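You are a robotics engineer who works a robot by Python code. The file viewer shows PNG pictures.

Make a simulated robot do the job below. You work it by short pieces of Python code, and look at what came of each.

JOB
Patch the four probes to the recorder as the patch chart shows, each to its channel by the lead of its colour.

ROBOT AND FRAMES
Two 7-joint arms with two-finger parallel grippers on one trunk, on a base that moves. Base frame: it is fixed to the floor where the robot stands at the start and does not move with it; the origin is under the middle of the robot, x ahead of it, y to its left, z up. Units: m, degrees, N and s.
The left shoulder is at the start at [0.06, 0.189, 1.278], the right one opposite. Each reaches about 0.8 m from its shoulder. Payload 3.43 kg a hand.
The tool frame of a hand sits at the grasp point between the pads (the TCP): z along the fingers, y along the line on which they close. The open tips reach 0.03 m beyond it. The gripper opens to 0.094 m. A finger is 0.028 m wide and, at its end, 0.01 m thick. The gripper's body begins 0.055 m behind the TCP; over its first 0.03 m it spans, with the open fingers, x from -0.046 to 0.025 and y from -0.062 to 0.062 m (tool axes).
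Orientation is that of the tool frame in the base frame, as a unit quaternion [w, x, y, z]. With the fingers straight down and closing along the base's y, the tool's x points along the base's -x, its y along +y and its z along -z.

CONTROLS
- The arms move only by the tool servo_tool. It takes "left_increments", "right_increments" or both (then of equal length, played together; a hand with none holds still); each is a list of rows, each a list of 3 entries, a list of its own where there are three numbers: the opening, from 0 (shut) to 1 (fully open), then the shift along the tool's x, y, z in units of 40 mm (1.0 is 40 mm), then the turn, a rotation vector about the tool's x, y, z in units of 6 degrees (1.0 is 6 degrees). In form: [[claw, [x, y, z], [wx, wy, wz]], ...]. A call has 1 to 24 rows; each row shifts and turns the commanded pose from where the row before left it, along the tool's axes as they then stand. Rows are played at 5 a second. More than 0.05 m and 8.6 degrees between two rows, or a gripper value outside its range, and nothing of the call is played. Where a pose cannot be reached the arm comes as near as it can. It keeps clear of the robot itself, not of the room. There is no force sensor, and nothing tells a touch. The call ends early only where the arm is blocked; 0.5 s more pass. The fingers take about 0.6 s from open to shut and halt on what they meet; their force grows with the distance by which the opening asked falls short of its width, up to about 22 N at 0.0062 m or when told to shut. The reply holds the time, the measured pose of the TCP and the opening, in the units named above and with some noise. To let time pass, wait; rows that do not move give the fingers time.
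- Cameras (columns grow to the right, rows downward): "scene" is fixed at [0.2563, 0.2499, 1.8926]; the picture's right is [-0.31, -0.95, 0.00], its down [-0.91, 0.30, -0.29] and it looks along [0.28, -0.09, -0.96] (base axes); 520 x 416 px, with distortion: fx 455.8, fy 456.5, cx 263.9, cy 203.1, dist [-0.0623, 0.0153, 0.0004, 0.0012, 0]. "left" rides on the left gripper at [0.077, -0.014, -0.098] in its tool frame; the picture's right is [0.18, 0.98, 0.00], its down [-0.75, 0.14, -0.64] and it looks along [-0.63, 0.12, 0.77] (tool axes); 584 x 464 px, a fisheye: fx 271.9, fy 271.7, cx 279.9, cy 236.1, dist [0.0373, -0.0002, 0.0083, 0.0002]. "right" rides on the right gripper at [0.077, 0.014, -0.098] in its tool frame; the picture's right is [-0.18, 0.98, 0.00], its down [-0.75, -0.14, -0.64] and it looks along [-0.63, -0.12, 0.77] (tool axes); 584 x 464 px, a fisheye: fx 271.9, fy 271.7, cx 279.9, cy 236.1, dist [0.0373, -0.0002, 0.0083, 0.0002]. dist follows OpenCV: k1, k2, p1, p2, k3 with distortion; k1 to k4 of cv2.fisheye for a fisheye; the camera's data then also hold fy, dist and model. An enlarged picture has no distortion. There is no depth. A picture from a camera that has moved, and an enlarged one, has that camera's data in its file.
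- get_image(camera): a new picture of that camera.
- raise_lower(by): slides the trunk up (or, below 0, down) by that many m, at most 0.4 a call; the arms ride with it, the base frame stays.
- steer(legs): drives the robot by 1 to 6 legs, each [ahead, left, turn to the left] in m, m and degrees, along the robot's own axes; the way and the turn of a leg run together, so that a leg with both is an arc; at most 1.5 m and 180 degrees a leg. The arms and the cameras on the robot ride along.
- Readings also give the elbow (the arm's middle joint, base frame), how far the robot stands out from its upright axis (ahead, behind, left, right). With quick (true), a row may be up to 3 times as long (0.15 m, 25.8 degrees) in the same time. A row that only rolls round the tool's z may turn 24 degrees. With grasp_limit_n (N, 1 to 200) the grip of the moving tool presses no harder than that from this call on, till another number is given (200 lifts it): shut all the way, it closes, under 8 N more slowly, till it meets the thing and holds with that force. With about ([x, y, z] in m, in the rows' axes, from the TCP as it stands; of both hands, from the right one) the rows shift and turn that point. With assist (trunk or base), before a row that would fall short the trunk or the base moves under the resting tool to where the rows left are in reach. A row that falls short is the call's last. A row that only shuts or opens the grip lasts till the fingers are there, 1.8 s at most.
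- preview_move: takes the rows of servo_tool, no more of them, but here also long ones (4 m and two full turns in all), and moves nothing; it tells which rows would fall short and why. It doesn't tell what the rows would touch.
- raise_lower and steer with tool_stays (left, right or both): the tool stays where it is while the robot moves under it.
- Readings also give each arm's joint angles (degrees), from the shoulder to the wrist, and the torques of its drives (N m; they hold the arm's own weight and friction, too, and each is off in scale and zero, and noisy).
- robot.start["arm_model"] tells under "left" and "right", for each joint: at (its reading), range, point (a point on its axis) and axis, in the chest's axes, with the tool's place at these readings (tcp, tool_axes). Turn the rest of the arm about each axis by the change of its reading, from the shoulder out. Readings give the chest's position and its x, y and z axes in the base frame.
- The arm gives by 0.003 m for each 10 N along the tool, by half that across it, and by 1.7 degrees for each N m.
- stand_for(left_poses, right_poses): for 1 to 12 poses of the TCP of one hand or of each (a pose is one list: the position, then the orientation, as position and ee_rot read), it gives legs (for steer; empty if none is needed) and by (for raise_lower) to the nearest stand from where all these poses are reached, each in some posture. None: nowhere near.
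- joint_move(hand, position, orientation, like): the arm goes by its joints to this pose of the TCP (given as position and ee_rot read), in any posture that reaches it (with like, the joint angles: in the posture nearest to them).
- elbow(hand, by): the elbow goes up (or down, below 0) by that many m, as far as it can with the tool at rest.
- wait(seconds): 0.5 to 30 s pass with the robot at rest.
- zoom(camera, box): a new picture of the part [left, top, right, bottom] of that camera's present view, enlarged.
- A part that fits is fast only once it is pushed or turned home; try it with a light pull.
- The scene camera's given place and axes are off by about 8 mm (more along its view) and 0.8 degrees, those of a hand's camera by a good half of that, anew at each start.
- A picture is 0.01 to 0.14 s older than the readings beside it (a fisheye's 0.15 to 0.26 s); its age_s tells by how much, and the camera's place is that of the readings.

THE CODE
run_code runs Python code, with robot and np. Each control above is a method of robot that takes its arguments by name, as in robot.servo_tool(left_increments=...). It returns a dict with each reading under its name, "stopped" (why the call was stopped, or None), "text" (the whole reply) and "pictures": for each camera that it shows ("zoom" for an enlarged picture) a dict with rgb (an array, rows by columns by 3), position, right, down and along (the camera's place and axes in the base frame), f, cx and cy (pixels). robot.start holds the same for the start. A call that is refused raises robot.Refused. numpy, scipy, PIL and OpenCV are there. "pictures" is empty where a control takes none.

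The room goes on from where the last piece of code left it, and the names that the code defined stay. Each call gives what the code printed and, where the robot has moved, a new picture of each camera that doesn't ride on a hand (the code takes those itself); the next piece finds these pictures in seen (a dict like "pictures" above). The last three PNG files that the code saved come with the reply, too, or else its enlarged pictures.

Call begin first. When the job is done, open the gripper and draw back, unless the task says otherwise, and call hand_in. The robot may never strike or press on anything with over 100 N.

Request:
begin()

```text
The code runs in /workdir/runs/start0.
clock: 0.0
left_position: [0.3304, 0.2977, 1.1916]
left_ee_rot: [0.0, 0.001, 1.0, 0.0]
left_opening: 0.0939
left_joint angles: [21.8, 1.3, 16.9, 120.4, 0.0, 41.5, -21.8]
left_joint torques: [0.11, -6.68, -6.75, -3.82, 0.06, 0.03, -0.04]
left_elbow: [0.1386, 0.2204, 1.5743]
right_position: [0.3477, -0.0332, 1.2502]
right_ee_rot: [0.0, 0.001, 1.0, 0.0]
right_opening: 0.0941
right_joint angles: [-28.3, 6.4, 5.9, 112.9, 0.0, 54.7, 28.3]
right_joint torques: [-0.64, -8.33, -6.41, -4.8, 0.03, 0.0, 0.13]
right_elbow: [0.1402, -0.146, 1.5836]
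trunk travel left (down, up): [-0.85, 0.14]
robot x, y, heading: [0.0019, -0.0016, -0.3]
stands out: [0.4, 0.23, 0.36, 0.277]
chest position: [0.0012, 0.0002, 1.278]
chest axes: [[1.0, 0.0, -0.0008], [0.0, 1.0, -0.0006], [0.0008, 0.0006, 1.0]]
at 0 s; pictures: scene
```

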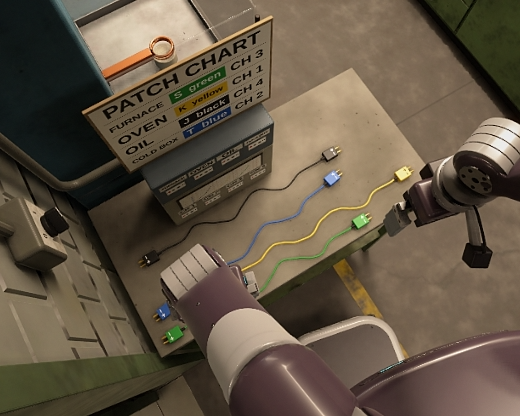

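```python
from PIL import Image
import cv2, json
print(robot.start.keys())
print(json.dumps(robot.start['arm_model'],default=str)[:3000])
def save(p,name,scale=1):
    im=Image.fromarray(np.asarray(p['rgb']).astype(np.uint8))
    if scale!=1: im=im.resize((int(im.width*scale),int(im.height*scale)),Image.LANCZOS)
    im.save(name)
z=robot.zoom(camera='scene',box=[70,10,290,186]); save(z['pictures']['zoom'],'z1.png')
print({k:v for k,v in z['pictures']['zoom'].items() if k!='rgb'}, z['pictures']['zoom']['rgb'].shape)
z=robot.zoom(camera='scene',box=[135,100,295,228]); save(z['pictures']['zoom'],'z2.png')
l=robot.get_image(camera='left'); r=robot.get_image(camera='right')
Image.fromarray(np.hstack([l['pictures']['left']['rgb'],r['pictures']['right']['rgb']])).save('lr.png')
print({k:v for k,v in l['pictures']['left'].items() if k!='rgb'})
print(l['text'])
```

```text
dict_keys(['stopped', 'text', 'clock', 'left_position', 'left_ee_rot', 'left_opening', 'left_joint angles', 'left_joint torques', 'left_elbow', 'right_position', 'right_ee_rot', 'right_opening', 'right_joint angles', 'right_joint torques', 'right_elbow', 'trunk travel left (down, up)', 'robot x, y, heading', 'stands out', 'chest position', 'chest axes', 'pictures', 'arm_model'])
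{"left": {"at": [21.8, 1.25, 16.91, 120.36, -0.01, 41.47, -21.8], "range": [[-129.0, 129.0], [-18.0, 155.0], [-26.0, 95.0], [2.0, 147.0], [-164.0, 164.0], [-115.0, 55.0], [-172.0, 172.0]], "point": [[0.059, 0.1881, -0.0994], [0.0589, 0.188, 0.0006], [0.062, 0.1892, 0.1593], [0.1384, 0.2197, 0.2994], [0.2158, 0.2507, 0.2576], [0.329, 0.296, 0.1199], [0.3291, 0.2961, 0.0499]], "axis": [[-0.0008, -0.0006, 1.0], [-0.3713, 0.9285, 0.0003], [-0.3713, 0.9285, 0.0003], [-0.3713, 0.9285, 0.0003], [-0.6156, -0.2464, 0.7486], [-0.3712, 0.9285, 0.0004], [-0.0009, -0.0008, 1.0]], "slides": [false, false, false, false, false, false, false], "tcp": [0.3292, 0.2962, -0.0851], "tool_axes": [[-1.0, 0.0001, -0.0009], [0.0001, 1.0, 0.0008], [0.0009, 0.0008, -1.0]]}, "right": {"at": [-28.28, 6.41, 5.94, 112.94, 0.0, 54.71, 28.27], "range": [[-129.0, 129.0], [-18.0, 155.0], [-26.0, 95.0], [2.0, 147.0], [-164.0, 164.0], [-115.0, 55.0], [-172.0, 172.0]], "point": [[0.059, -0.1896, -0.0997], [0.0589, -0.1896, 0.0003], [0.0744, -0.1813, 0.1581], [0.134, -0.1493, 0.3059], [0.2139, -0.1063, 0.2842], [0.3462, -0.0351, 0.1781], [0.3462, -0.0351, 0.1081]], "axis": [[0.0008, 0.0006, -1.0], [-0.4737, 0.8807, 0.0002], [-0.4737, 0.8807, 0.0002], [-0.4737, 0.8807, 0.0002], [0.7193, 0.387, -0.577], [-0.4737, 0.8807, 0.0001], [0.0008, 0.0006, -1.0]], "slides": [false, false, false, false, false, false, false], "tcp": [0.3464, -0.035, -0.0269], "tool_axes": [[-1.0, -0.0001, -0.0008], [-0.0001, 1.0, 0.0006], [0.0008, 0.0006, -1.0]]}}
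{'position': array([0.2563, 0.2499, 1.8926]), 'right': array([-0.3148, -0.9492,  0.    ]), 'down': array([-0.9076,  0.301 , -0.2926]), 'along': array([ 0.2777, -0.0921, -0.9562]), 'f': 1054.0, 'cx': 459.2, 'cy': 456.4, 'age_s': 0.078} (417, 520, 3)
{'position': array([0.2553, 0.2818, 1.2897]), 'right': array([-1.843e-01,  9.828e-01, -6.000e-04]), 'down': array([0.7538, 0.1418, 0.6416]), 'along': array([ 0.6307,  0.1177, -0.7671]), 'f': 271.9, 'cx': 279.9, 'cy': 236.1, 'fy': 271.7, 'dist': array([ 0.0373, -0.0002,  0.0083,  0.0002]), 'model': 'fisheye', 'age_s': 0.254}
taken
at 0 s; pictures: z1.png, z2.png, lr.png
```

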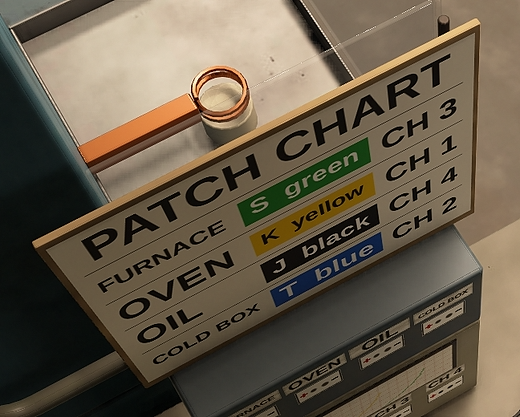

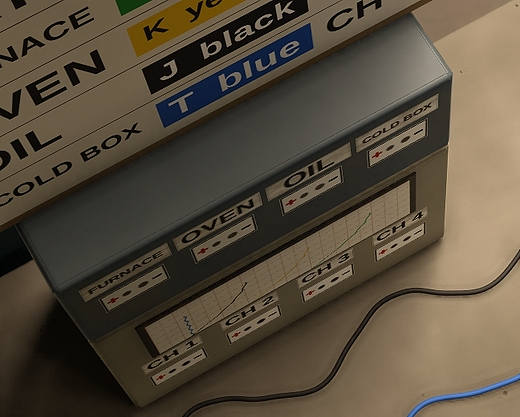

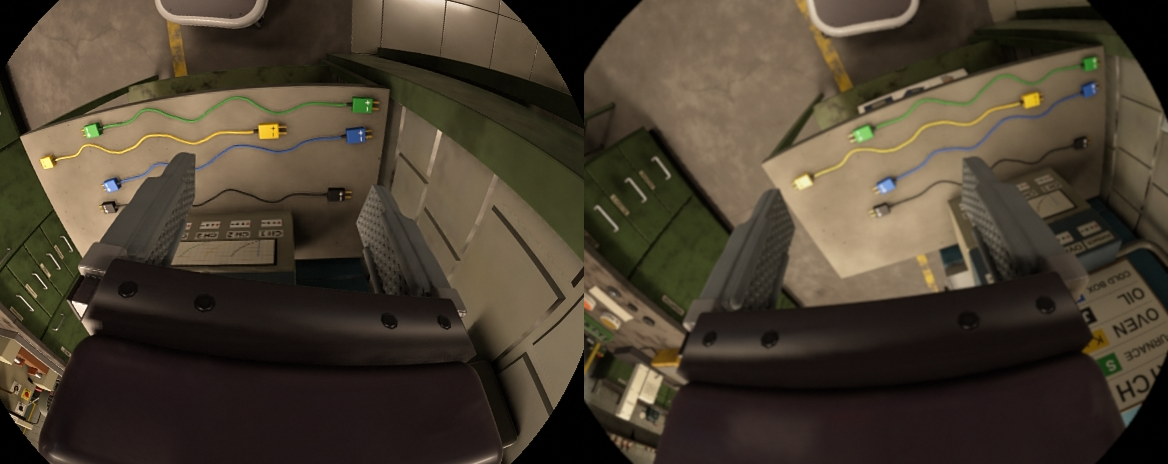

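```python
z=robot.zoom(camera='left',box=[170,190,310,302]); a=z['pictures']['zoom']; save(a,'z1.png',1.5)
print({k:v for k,v in a.items() if k!='rgb'}, a['rgb'].shape)
z=robot.zoom(camera='left',box=[245,80,395,200]); save(z['pictures']['zoom'],'z2.png',1.5)
z=robot.zoom(camera='scene',box=[315,135,425,240]); save(z['pictures']['zoom'],'z3.png',1.5)
```

```text
{'position': array([0.2553, 0.2818, 1.2897]), 'right': array([-1.843e-01,  9.828e-01, -6.000e-04]), 'down': array([0.7538, 0.1418, 0.6416]), 'along': array([ 0.6307,  0.1177, -0.7671]), 'f': 1069.4, 'cx': 462.8, 'cy': 249.1, 'age_s': 0.254} (584, 584, 3)
at 0 s; pictures: z1.png, z2.png, z3.png
```

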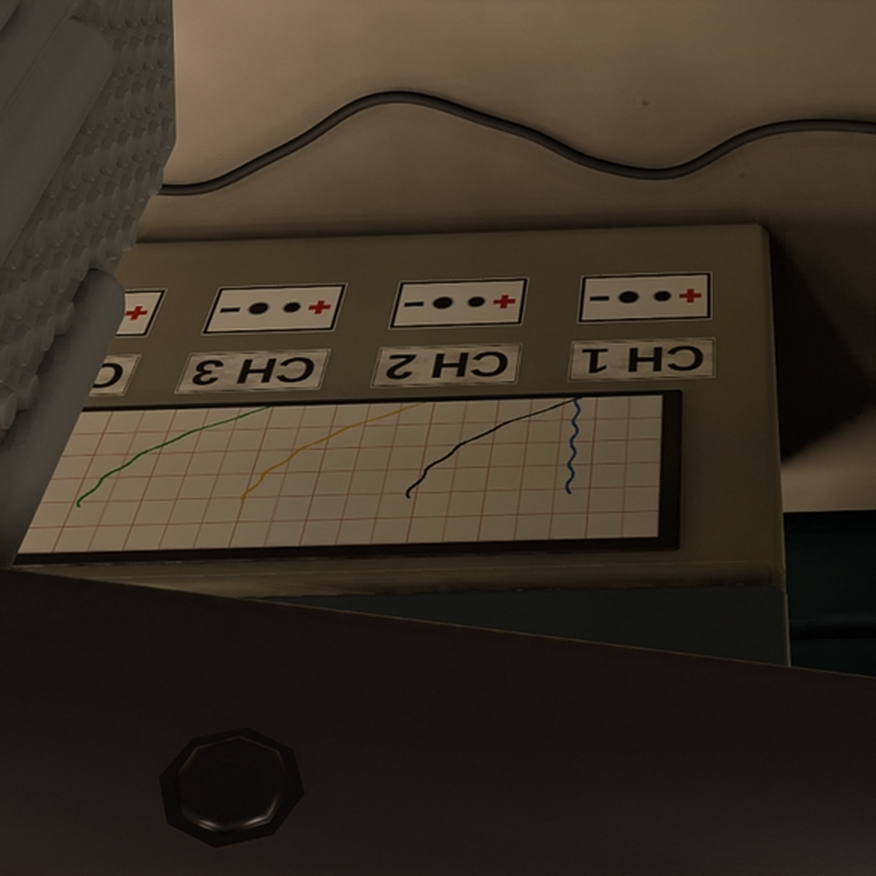

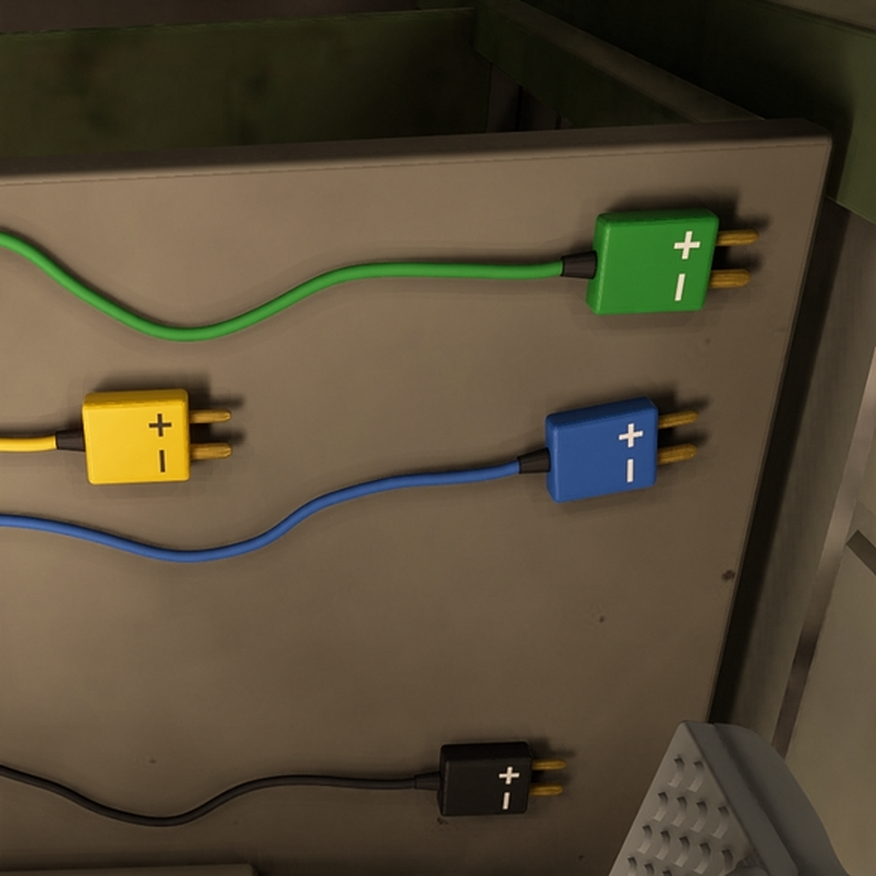

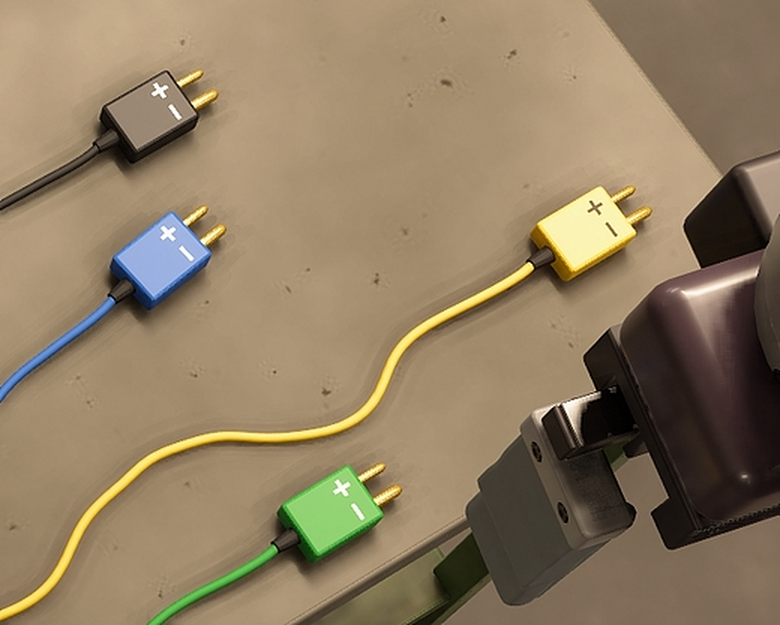

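```python
from scipy.spatial.transform import Rotation as Rot
from scipy.optimize import least_squares
np.set_printoptions(precision=4,suppress=True,linewidth=150)
def camR(p): 
    M=np.array([p['right'],p['down'],p['along']]).T
    u,s,vt=np.linalg.svd(M); return u@vt
def ray(p,uv):
    uv=np.array(uv,float).reshape(1,1,2)
    K=np.array([[p['f'],0,p['cx']],[0,p.get('fy',p['f']),p['cy']],[0,0,1]])
    if p.get('model')=='fisheye':
        n=cv2.fisheye.undistortPoints(uv,K,np.array(p['dist'],float)).ravel()
    elif 'dist' in p:
        n=cv2.undistortPoints(uv,K,np.array(p['dist'],float)).ravel()
    else:
        n=np.array([(uv[0,0,0]-p['cx'])/p['f'],(uv[0,0,1]-p['cy'])/p['f']])
    d=camR(p)@np.array([n[0],n[1],1]); return np.array(p['position']),d/np.linalg.norm(d)
def proj(p,X):
    X=np.atleast_2d(X); c=(X-np.array(p['position']))@camR(p)
    K=np.array([[p['f'],0,p['cx']],[0,p.get('fy',p['f']),p['cy']],[0,0,1]])
    if p.get('model')=='fisheye':
        r=np.hypot(c[:,0],c[:,1]); th=np.arctan2(r,c[:,2]); k=p['dist']
        td=th*(1+k[0]*th**2+k[1]*th**4+k[2]*th**6+k[3]*th**8)
        o=np.stack([K[0,0]*td*c[:,0]/np.maximum(r,1e-9)+K[0,2],K[1,1]*td*c[:,1]/np.maximum(r,1e-9)+K[1,2]],1)
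    elif 'dist' in p:
        o=cv2.projectPoints(c.reshape(-1,1,3),np.zeros(3),np.zeros(3),K,np.array(p['dist'],float))[0].reshape(-1,2)
    else:
        o=np.stack([K[0,0]*c[:,0]/c[:,2]+K[0,2],K[1,1]*c[:,1]/c[:,2]+K[1,2]],1)
    return o[0] if len(o)==1 else o
def tri(obs):
    A=np.zeros((3,3));b=np.zeros(3);rs=[ray(p,uv) for p,uv in obs]
    for o,d in rs:
        M=np.eye(3)-np.outer(d,d);A+=M;b+=M@o
    X=np.linalg.solve(A,b)
    return X,[round(float(np.linalg.norm(np.cross(X-o,d))),4) for o,d in rs]
def onz(p,uv,z):
    o,d=ray(p,uv); return o+d*(z-o[2])/d[2]
S0=robot.start['pictures']['scene']; L0=l['pictures']['left']; R0=r['pictures']['right']
print({k:v for k,v in S0.items() if k!='rgb'})
pts={'gL':[(173,334),(363,105),(1090-584,64)],'bL':[(164,311),(356,136),(1088-584,90)],'kL':[(151,258),(336,195),(1080-584,143)],
'gR':[(361,221),(93,130),(863-584,133)],'yR':[(402,174),(47,162),(804-584,181)],'bR':[(331,179),(112,184),(885-584,185)],'kR':[(330,154),(110,207),(881-584,210)]}
for k,v in pts.items():
    print(k,*tri([(S0,v[0]),(L0,v[1]),(R0,v[2])]), tri([(L0,v[1]),(R0,v[2])])[0])
print('yL',tri([(L0,(268,131)),(R0,(1031-584,100))]))
z=robot.zoom(camera='scene',box=[135,100,295,228]); Z2=z['pictures']['zoom']
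for k,(u1,u2) in {'ch1':((178,369),(645/1.5,296/1.5)),'ch2':((254,326),(460/1.5,302/1.5)),'ch3':((328,283),(275/1.5,307/1.5))}.items():
    print(k,tri([(Z2,u1),(a,u2)]))
save(S0,'s.png',2.5)
```

```text
{'position': array([0.2563, 0.2499, 1.8926]), 'right': array([-0.3148, -0.9492,  0.    ]), 'down': array([-0.9076,  0.301 , -0.2926]), 'along': array([ 0.2777, -0.0921, -0.9562]), 'f': 455.8, 'cx': 263.9, 'cy': 203.1, 'fy': 456.5, 'dist': array([-0.0623,  0.0153,  0.0004,  0.0012,  0.    ]), 'model': 'radial', 'age_s': 0.078}
gL [0.3286 0.4369 0.8383] [0.0075, 0.0066, 0.0021] [0.324  0.4322 0.8451]
bL [0.3858 0.4446 0.8318] [0.0062, 0.0057, 0.0025] [0.3807 0.4392 0.8399]
kL [0.5125 0.4441 0.8327] [0.0072, 0.0057, 0.0041] [0.5043 0.4392 0.8413]
gR [ 0.4434 -0.0572  0.8254] [0.0072, 0.0046, 0.0046] [ 0.4384 -0.0525  0.8307]
yR [ 0.5243 -0.2037  0.8255] [0.0053, 0.005, 0.0036] [ 0.5172 -0.197   0.8338]
bR [ 0.5692 -0.0308  0.8214] [0.0051, 0.006, 0.0034] [ 0.5621 -0.0277  0.8283]
kR [ 0.6343 -0.0507  0.8203] [0.0053, 0.0056, 0.0047] [ 0.6262 -0.0462  0.8276]
yL (array([0.4018, 0.2886, 0.846 ]), [0.0022, 0.0022])
ch1 (array([0.5946, 0.3273, 0.8383]), [0.0001, 0.0001])
ch2 (array([0.6087, 0.2638, 0.8391]), [0.0002, 0.0002])
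ch3 (array([0.6238, 0.2002, 0.8385]), [0.0009, 0.0009])
at 0 s; pictures: s.png
```

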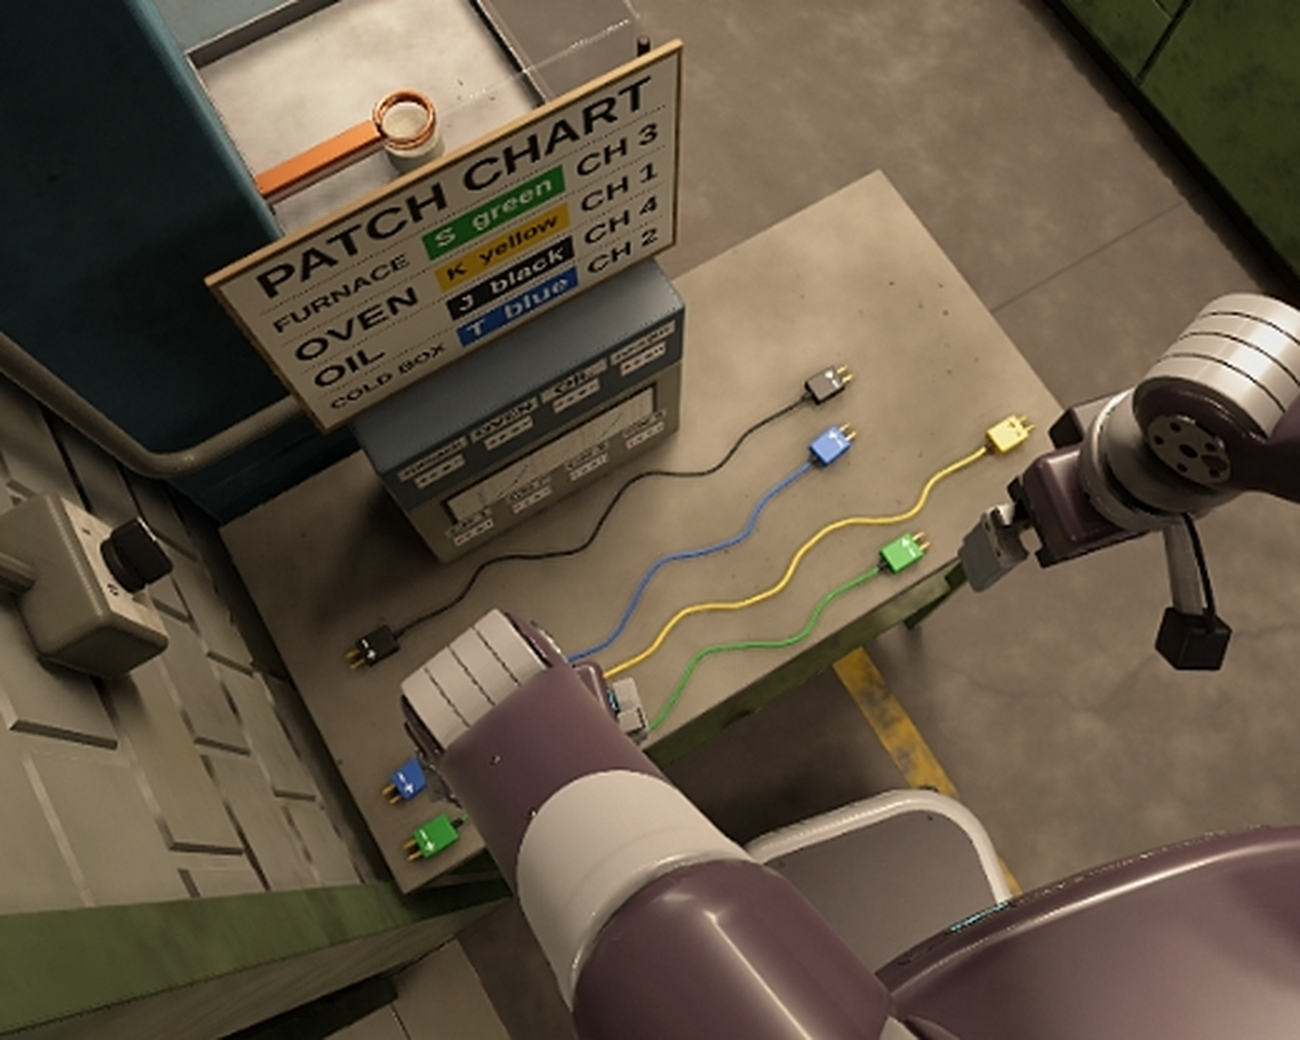

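```python
save(L0,'l.png',2.2)
for n,uv in {'LF':(403,893),'LB':(220,523),'RB':(880,170),'Fmid':(660,742),'Fr':(950,570)}.items():
    print(n,onz(S0,np.array(uv)/2.5,0.815))
z=robot.zoom(camera='scene',box=[0,170,260,400]); save(z['pictures']['zoom'],'z1.png',2)
save(R0,'r.png',2.2)
```

```text
LF [0.297  0.4814 0.815 ]
LB [0.6921 0.5665 0.815 ]
RB [ 0.8604 -0.2047  0.815 ]
Fmid [0.3527 0.2177 0.815 ]
Fr [ 0.4199 -0.1028  0.815 ]
at 0 s; pictures: l.png, z1.png, r.png
```

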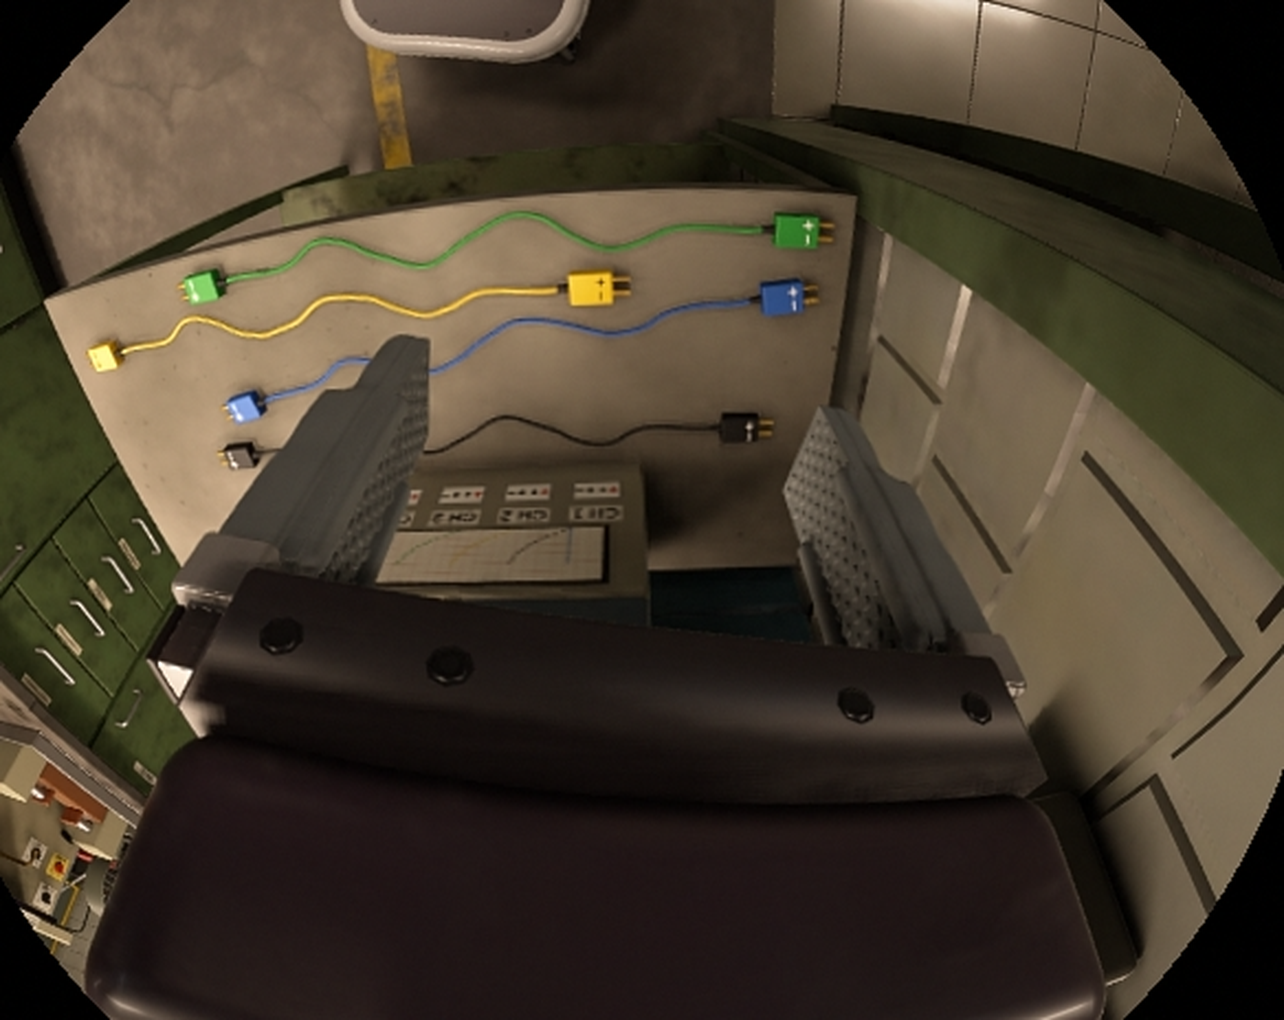

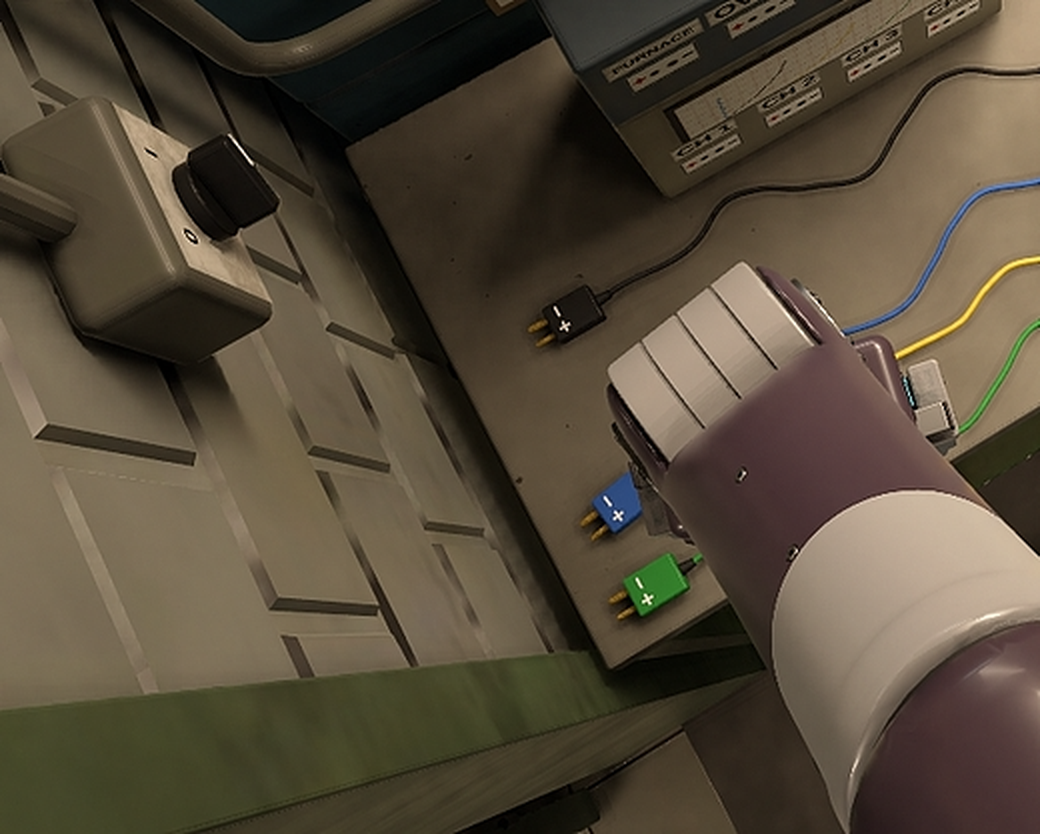

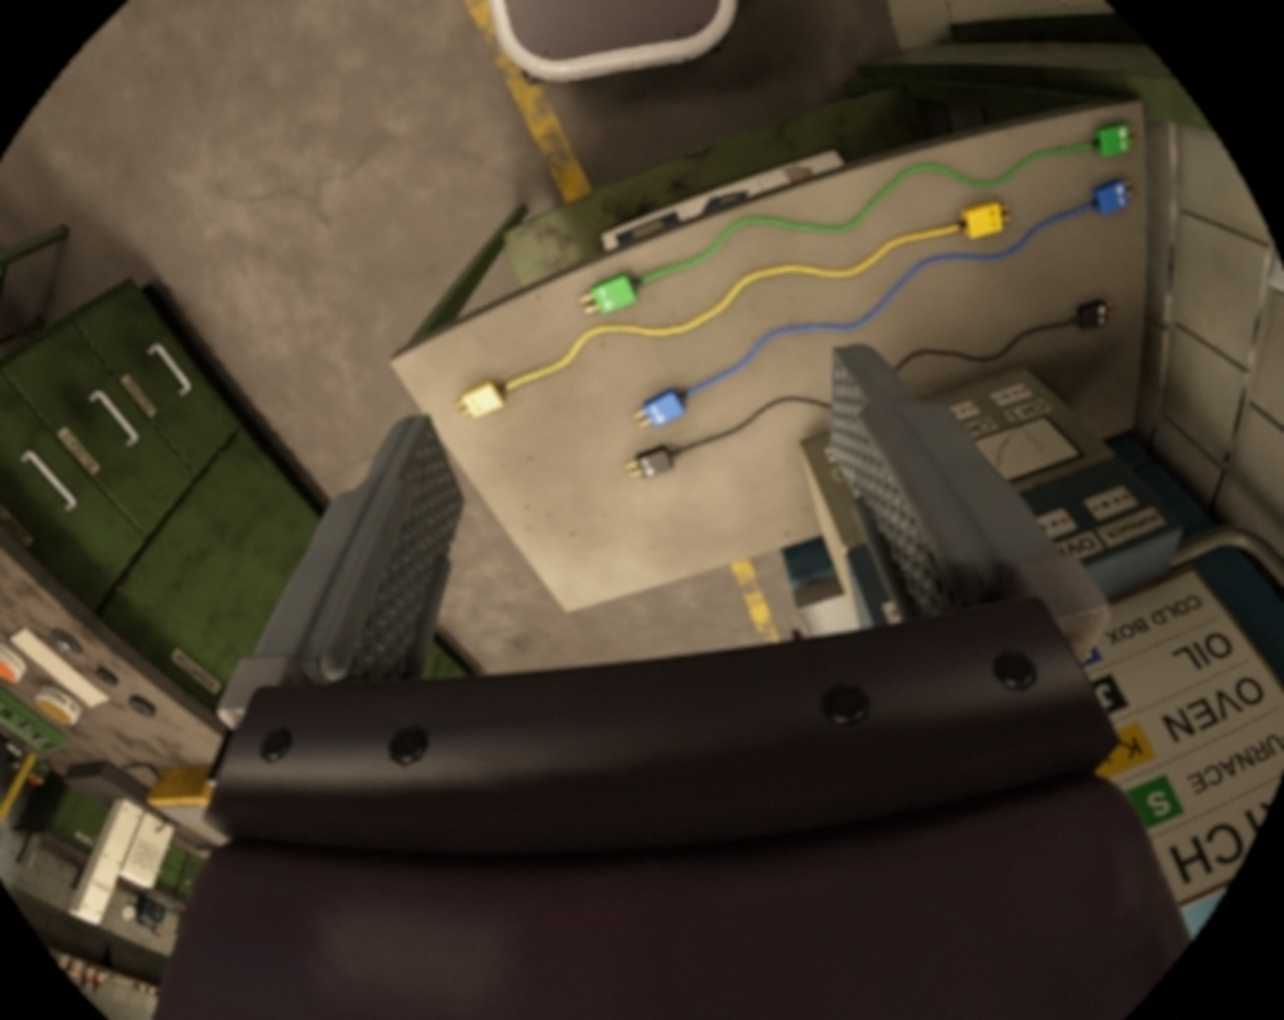

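```python
PSI=12.6
def Rq(q): return Rot.from_quat([q[1],q[2],q[3],q[0]]).as_matrix()
def qR(R):
    q=Rot.from_matrix(R).as_quat(); return [float(q[3]),float(q[0]),float(q[1]),float(q[2])]
def ori(yaw,pitch,roll=0):
    ps,th=np.radians([yaw,pitch])
    zz=np.array([np.sin(th)*np.cos(ps),np.sin(th)*np.sin(ps),-np.cos(th)]); y=np.array([-np.sin(ps),np.cos(ps),0])
    R=np.array([np.cross(y,zz),y,zz]).T
    return Rot.from_rotvec(np.radians(roll)*np.array([np.cos(ps),np.sin(ps),0])).as_matrix()@R
def Rz(a): return Rot.from_euler('z',a,degrees=True).as_matrix()
def ypr(R):
    y=R[:,1]; yaw=np.degrees(np.arctan2(-y[0],y[1])); roll=np.degrees(np.arcsin(y[2]))
    f=np.array([np.cos(np.radians(yaw)),np.sin(np.radians(yaw)),0]); return np.array([yaw,np.degrees(np.arctan2(R[:,2]@f,-R[2,2])),roll])
ST={'last':robot.start}
def upd(res):
    if 'left_position' in res: ST['last']=res
    if res.get('stopped'): print('STOPPED:',res['stopped'])
    return res
def meas(h,res=None):
    res=res or ST['last']; return np.array(res[h+'_position'],float),Rq(res[h+'_ee_rot'])
CMD={h:meas(h) for h in('left','right')}; GR={'left':1.0,'right':1.0}
def rows_to(p0,R0_,p1,R1,g,step=0.03,astep=6.0,nmin=1):
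    rv=Rot.from_matrix(R0_.T@R1).as_rotvec()
    n=int(max(nmin,np.ceil(np.linalg.norm(p1-p0)/step),np.ceil(np.degrees(np.linalg.norm(rv))/astep)))
    rows=[];R=R0_.copy()
    for i in range(n):
        rows.append([float(g),[float(x) for x in R.T@(p1-p0)/n/0.04],[float(x) for x in np.degrees(rv)/n/6]])
        R=R@Rot.from_rotvec(rv/n).as_matrix()
    return rows
def path_rows(h,wps,g=None,step=0.03,astep=6.0):
    p,R=CMD[h]; rows=[]; g=GR[h] if g is None else g
    for p1,R1 in wps:
        p1=np.array(p1,float); R1=R if R1 is None else R1
        rows+=rows_to(p,R,p1,R1,g,step,astep); p,R=p1,R1
    return rows,p,R,g
def go(h,wps,g=None,step=0.03,astep=6.0,verbose=True,**kw):
    rows,p,R,g=path_rows(h,wps,g,step,astep); GR[h]=g
    for i in range(0,len(rows),24):
        res=upd(robot.servo_tool(**{h+'_increments':rows[i:i+24]},**kw))
        if res.get('stopped'):
            print(res['text']); CMD[h]=meas(h); raise RuntimeError('stopped')
    CMD[h]=(p,R); pm,Rm=meas(h)
    if verbose: print(h,'at',pm,'err mm',((pm-p)*1000).round(1),'ypr',ypr(Rm).round(2),'aerr',np.degrees(Rot.from_matrix(Rm@R.T).as_rotvec()).round(2),'open',res[h+'_opening'],'t',res['clock'])
    return res
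def prev(h,wps):
    rows,p,R,g=path_rows(h,wps,None,0.3,60); res=robot.preview_move(**{h+'_increments':rows}); return res['text']
print(prev('left',[([0.45,0.22,0.98],ori(PSI,25)),([0.55,0.32,0.88],ori(PSI,25)),([0.59,0.13,0.88],ori(PSI,25)),([0.59,0.13,1.0],ori(PSI,25))]))
print(prev('left',[([0.35,0.35,1.0],ori(PSI+90,25)),([0.325,0.425,0.85],ori(PSI+90,25)),([0.505,0.43,0.85],ori(PSI+90,25))]))
print(prev('left',[([0.5,0.1,1.0],ori(PSI-90,25)),([0.625,-0.04,0.85],ori(PSI-90,25)),([0.52,-0.19,0.85],ori(PSI-90,25))]))
print(prev('right',[([0.5,-0.1,1.0],ori(PSI-90,25)),([0.625,-0.04,0.85],ori(PSI-90,25)),([0.52,-0.19,0.85],ori(PSI-90,25))]))
```

```text
every row is in reach
every row is in reach
left hand would fall short: row 3, 4 (row 3: the arm is stretched; short by 0.022 m and 0.0 degrees; another posture of the arm reaches the last pose; with assist the robot looks for a place from which the rows are in reach)
right hand would fall short: row 3, 4 (row 3: joint 6 at its end (1 is at the shoulder); short by 0.077 m and 0.0 degrees; another posture of the arm reaches the last pose; with assist the robot looks for a place from which the rows are in reach)
at 0 s; pictures: scene
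```

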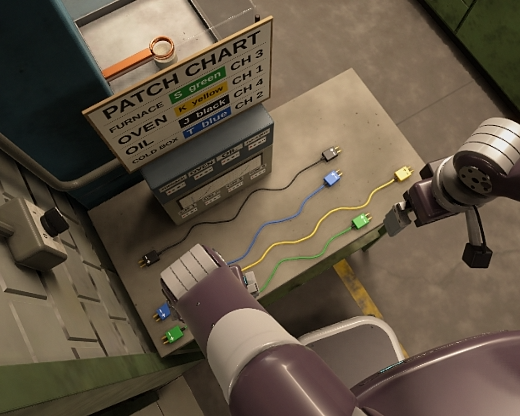

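```python
res=upd(robot.raise_lower(by=-0.10)); print(res['text'])
CMD={h:meas(h) for h in('left','right')}
go('right',[([0.33,-0.2,1.15],ori(0,0))])
go('left',[([0.46,0.2,0.98],ori(PSI,25))])
def shot(h):
    r=upd(robot.get_image(camera=h)); return r['pictures'][h]
p=shot('left'); save(p,'l.png',2)
print(ST['last']['text'])
print({k:v for k,v in p.items() if k!='rgb'})
```

```text
clock: 1.8
left_position: [0.3317, 0.2978, 1.0899]
left_ee_rot: [-0.001, 0.001, 1.0, 0.0]
left_opening: 0.0939
left_joint angles: [21.8, 1.2, 17.4, 120.2, 0.0, 41.3, -21.8]
left_joint torques: [0.04, -6.29, -6.56, -3.62, 0.08, -0.09, -0.05]
left_elbow: [0.1399, 0.2231, 1.4784]
right_position: [0.3488, -0.0331, 1.1506]
right_ee_rot: [-0.001, 0.0, 1.0, -0.001]
right_opening: 0.0941
right_joint angles: [-28.3, 6.5, 5.9, 113.1, 0.0, 54.5, 28.3]
right_joint torques: [-0.6, -7.87, -6.13, -4.52, 0.04, -0.09, 0.13]
right_elbow: [0.1347, -0.15, 1.4848]
trunk travel left (down, up): [-0.75, 0.24]
robot x, y, heading: [0.0019, -0.0016, -0.3]
stands out: [0.4, 0.23, 0.359, 0.277]
chest position: [0.0005, 0.001, 1.1794]
chest axes: [[1.0, 0.0, -0.0007], [0.0, 1.0, -0.0006], [0.0007, 0.0006, 1.0]]
right at [ 0.3281 -0.2012  1.1503] err mm [-1.9 -1.2  0.3] ypr [-0.   -0.11  0.  ] aerr [0.   0.11 0.  ] open 0.0941 t 3.9
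left at [0.4581 0.1988 0.9822] err mm [-1.9 -1.2  2.2] ypr [12.46 25.21 -0.08] aerr [-0.03 -0.22 -0.14] open 0.0939 t 6.6
clock: 6.6
left_position: [0.4581, 0.1988, 0.9822]
left_ee_rot: [0.217, -0.106, 0.97, 0.023]
left_opening: 0.0939
left_joint angles: [-1.7, -5.5, 67.5, 86.6, -41.6, 9.2, 54.3]
left_joint torques: [0.31, -7.7, -9.27, -3.66, 0.07, -0.31, -0.06]
left_elbow: [0.2032, 0.1854, 1.3828]
right_position: [0.3285, -0.201, 1.1505]
right_ee_rot: [-0.001, 0.0, 1.0, 0.0]
right_opening: 0.0941
right_joint angles: [2.5, -4.3, 8.0, 124.2, -0.1, 52.2, -2.5]
right_joint torques: [-0.64, -5.62, -5.45, -4.62, 0.02, 0.01, 0.13]
right_elbow: [0.0914, -0.192, 1.4944]
left joints allow a turn about the tool's z of: [330.0, -140.0]
trunk travel left (down, up): [-0.75, 0.24]
robot x, y, heading: [0.0019, -0.0016, -0.3]
stands out: [0.494, 0.23, 0.262, 0.263]
chest position: [0.0012, -0.0002, 1.1783]
chest axes: [[1.0, 0.0, -0.0009], [0.0, 1.0, 0.0], [0.0009, 0.0, 1.0]]
{'position': array([0.3539, 0.1599, 1.0379]), 'right': array([-0.3786,  0.9222, -0.0783]), 'down': array([0.368 , 0.2275, 0.9015]), 'along': array([ 0.8492,  0.3126, -0.4255]), 'f': 271.9, 'cx': 279.9, 'cy': 236.1, 'fy': 271.7, 'dist': array([ 0.0373, -0.0002,  0.0083,  0.0002]), 'model': 'fisheye', 'age_s': 0.251}
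at 7 s; pictures: scene, l.png
```

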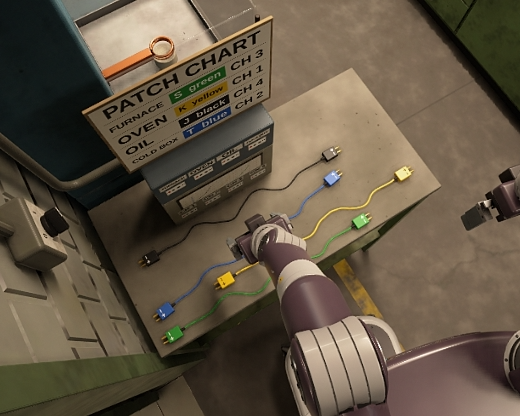

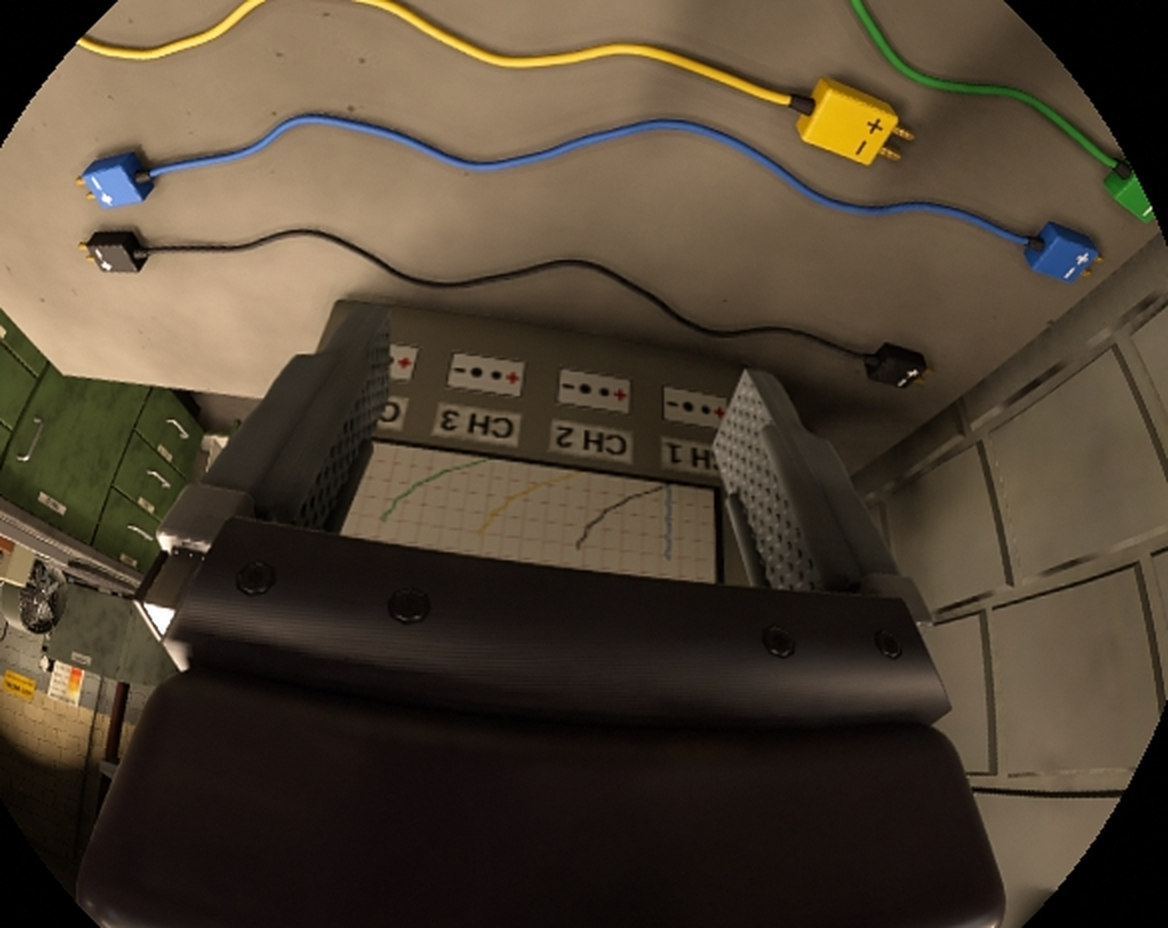

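```python
import time
def zoomat(h,X,half=50,base=None):
    base=base or shot(h)
    uv=np.atleast_2d(proj(base,X)); c=(uv.max(0)+uv.min(0))/2; hh=max(half,(uv.max(0)-uv.min(0)).max()/2+10)
    H,W=base['rgb'].shape[:2]
    hh=min(hh,H/2-1)
    c[0]=np.clip(c[0],hh,W-hh);c[1]=np.clip(c[1],hh,H-hh)
    r=robot.zoom(camera=h,box=[int(c[0]-hh),int(c[1]-hh),int(c[0]+hh),int(c[1]+hh)])
    return r['pictures']['zoom']
t0=time.time()
zz=zoomat('left',np.array([[0.595,0.33,0.845],[0.624,0.2,0.845]]),half=80,base=p); print(time.time()-t0)
save(zz,'z1.png',1.5); print({k:v for k,v in zz.items() if k!='rgb'})
VA=zz
go('left',[([0.48,0.2,1.08],ori(PSI,35))])
p=shot('left'); save(p,'l.png',2)
zz=zoomat('left',np.array([[0.595,0.33,0.845],[0.636,0.137,0.96]]),half=110,base=p); save(zz,'z2.png',1.5); VB=zz
```

```text
1.898043155670166
{'position': array([0.3539, 0.1599, 1.0379]), 'right': array([-0.3786,  0.9222, -0.0783]), 'down': array([0.368 , 0.2275, 0.9015]), 'along': array([ 0.8492,  0.3126, -0.4255]), 'f': 902.7, 'cx': 252.8, 'cy': 461.4, 'age_s': 0.251}
left at [0.4778 0.2004 1.0821] err mm [-2.2  0.4  2.1] ypr [12.6  35.11 -0.13] aerr [-0.11 -0.13 -0.  ] open 0.0939 t 7.9
at 8 s; pictures: scene, z1.png, l.png, z2.png
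```

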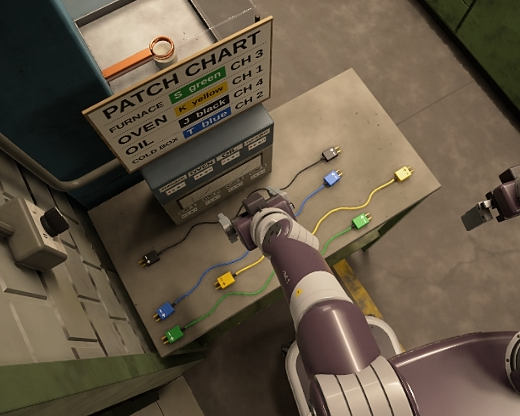

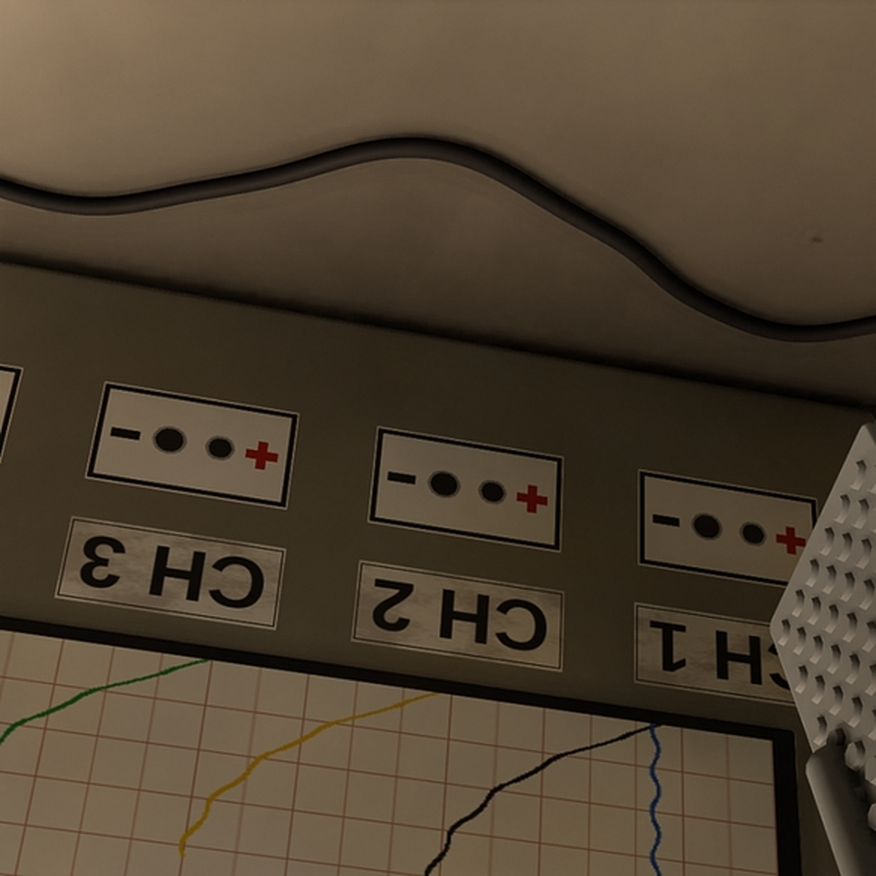

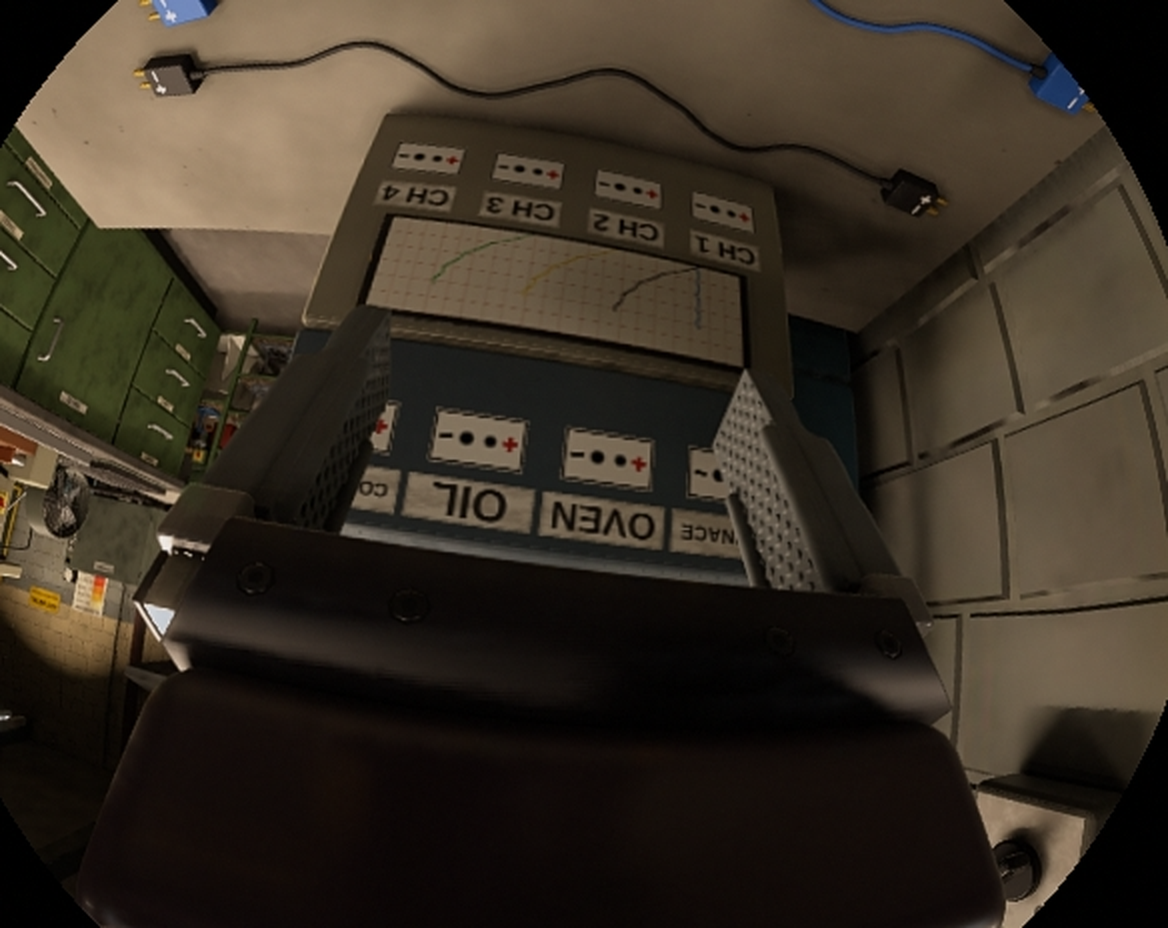

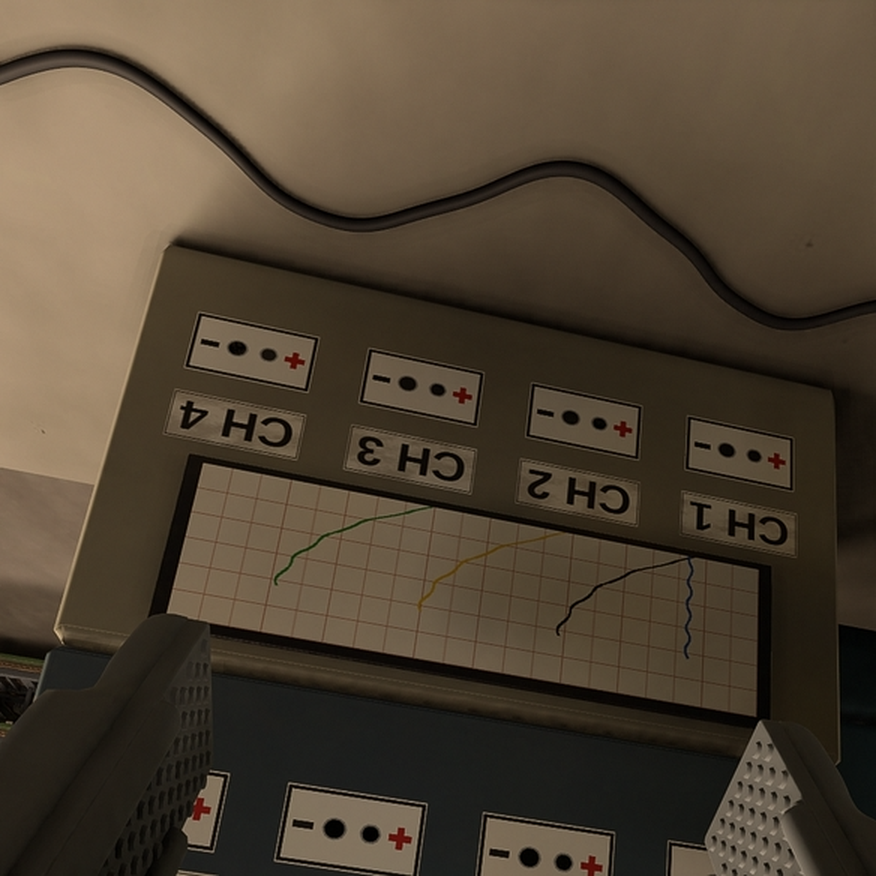

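```python
PB=p
obs={'ch1':[(VA,np.array([730,530])/1.5),(VB,np.array([740,453])/1.5),(a,np.array([645,296])/1.5)],
'ch2':[(VA,np.array([468,488])/1.5),(VB,np.array([585,421])/1.5),(a,np.array([460,302])/1.5)],
'ch3':[(VA,np.array([195,444])/1.5),(VB,np.array([423,387])/1.5),(a,np.array([275,307])/1.5)]}
C={}
for k,v in obs.items(): C[k],e=tri(v); print(k,C[k],e)
d=C['ch1']-C['ch3']; print(np.linalg.norm(d)/2,np.degrees(np.arctan2(-d[0],d[1])))
nrm=np.array([d[1],-d[0],0]);nrm/=np.linalg.norm(nrm)
def onplane(p,uv,X0,n):
    o,dd=ray(p,uv); return o+dd*((X0-o)@n)/(dd@n)
for uv in [(478,440),(609,459)]: print(onplane(PB,np.array(uv)/2,C['ch2'],nrm))
for uv in [(334,828),(370,833),(400,839),(175,243),(830,390),(237,348),(269,355)]: print(onplane(VB,np.array(uv)/1.5,C['ch2'],nrm))
print(tri([(Z2,(312,191)),(PB,(478/2,440/2))]),tri([(Z2,(224,240)),(PB,(609/2,459/2))]))
```

```text
ch1 [0.5762 0.325  0.8643] [0.0006, 0.0014, 0.001]
ch2 [0.5908 0.2646 0.8637] [0.0005, 0.0015, 0.0012]
ch3 [0.6044 0.2038 0.864 ] [0.0004, 0.0017, 0.0013]
0.06224880352749707 13.086407356900368
[0.6052 0.2026 1.0415]
[0.591  0.264  1.0415]
[0.6065 0.1974 1.0414]
[0.6039 0.2084 1.0413]
[0.6017 0.2178 1.0418]
[0.6273 0.1077 0.8239]
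[0.5681 0.3623 0.8251]
[0.6204 0.1372 0.8656]
[0.6178 0.1485 0.8658]
(array([0.6151, 0.203 , 1.0387]), [0.0014, 0.0014]) (array([0.5997, 0.2653, 1.0394]), [0.0025, 0.0025])
at 8 s; pictures: none, as the robot has not moved
```

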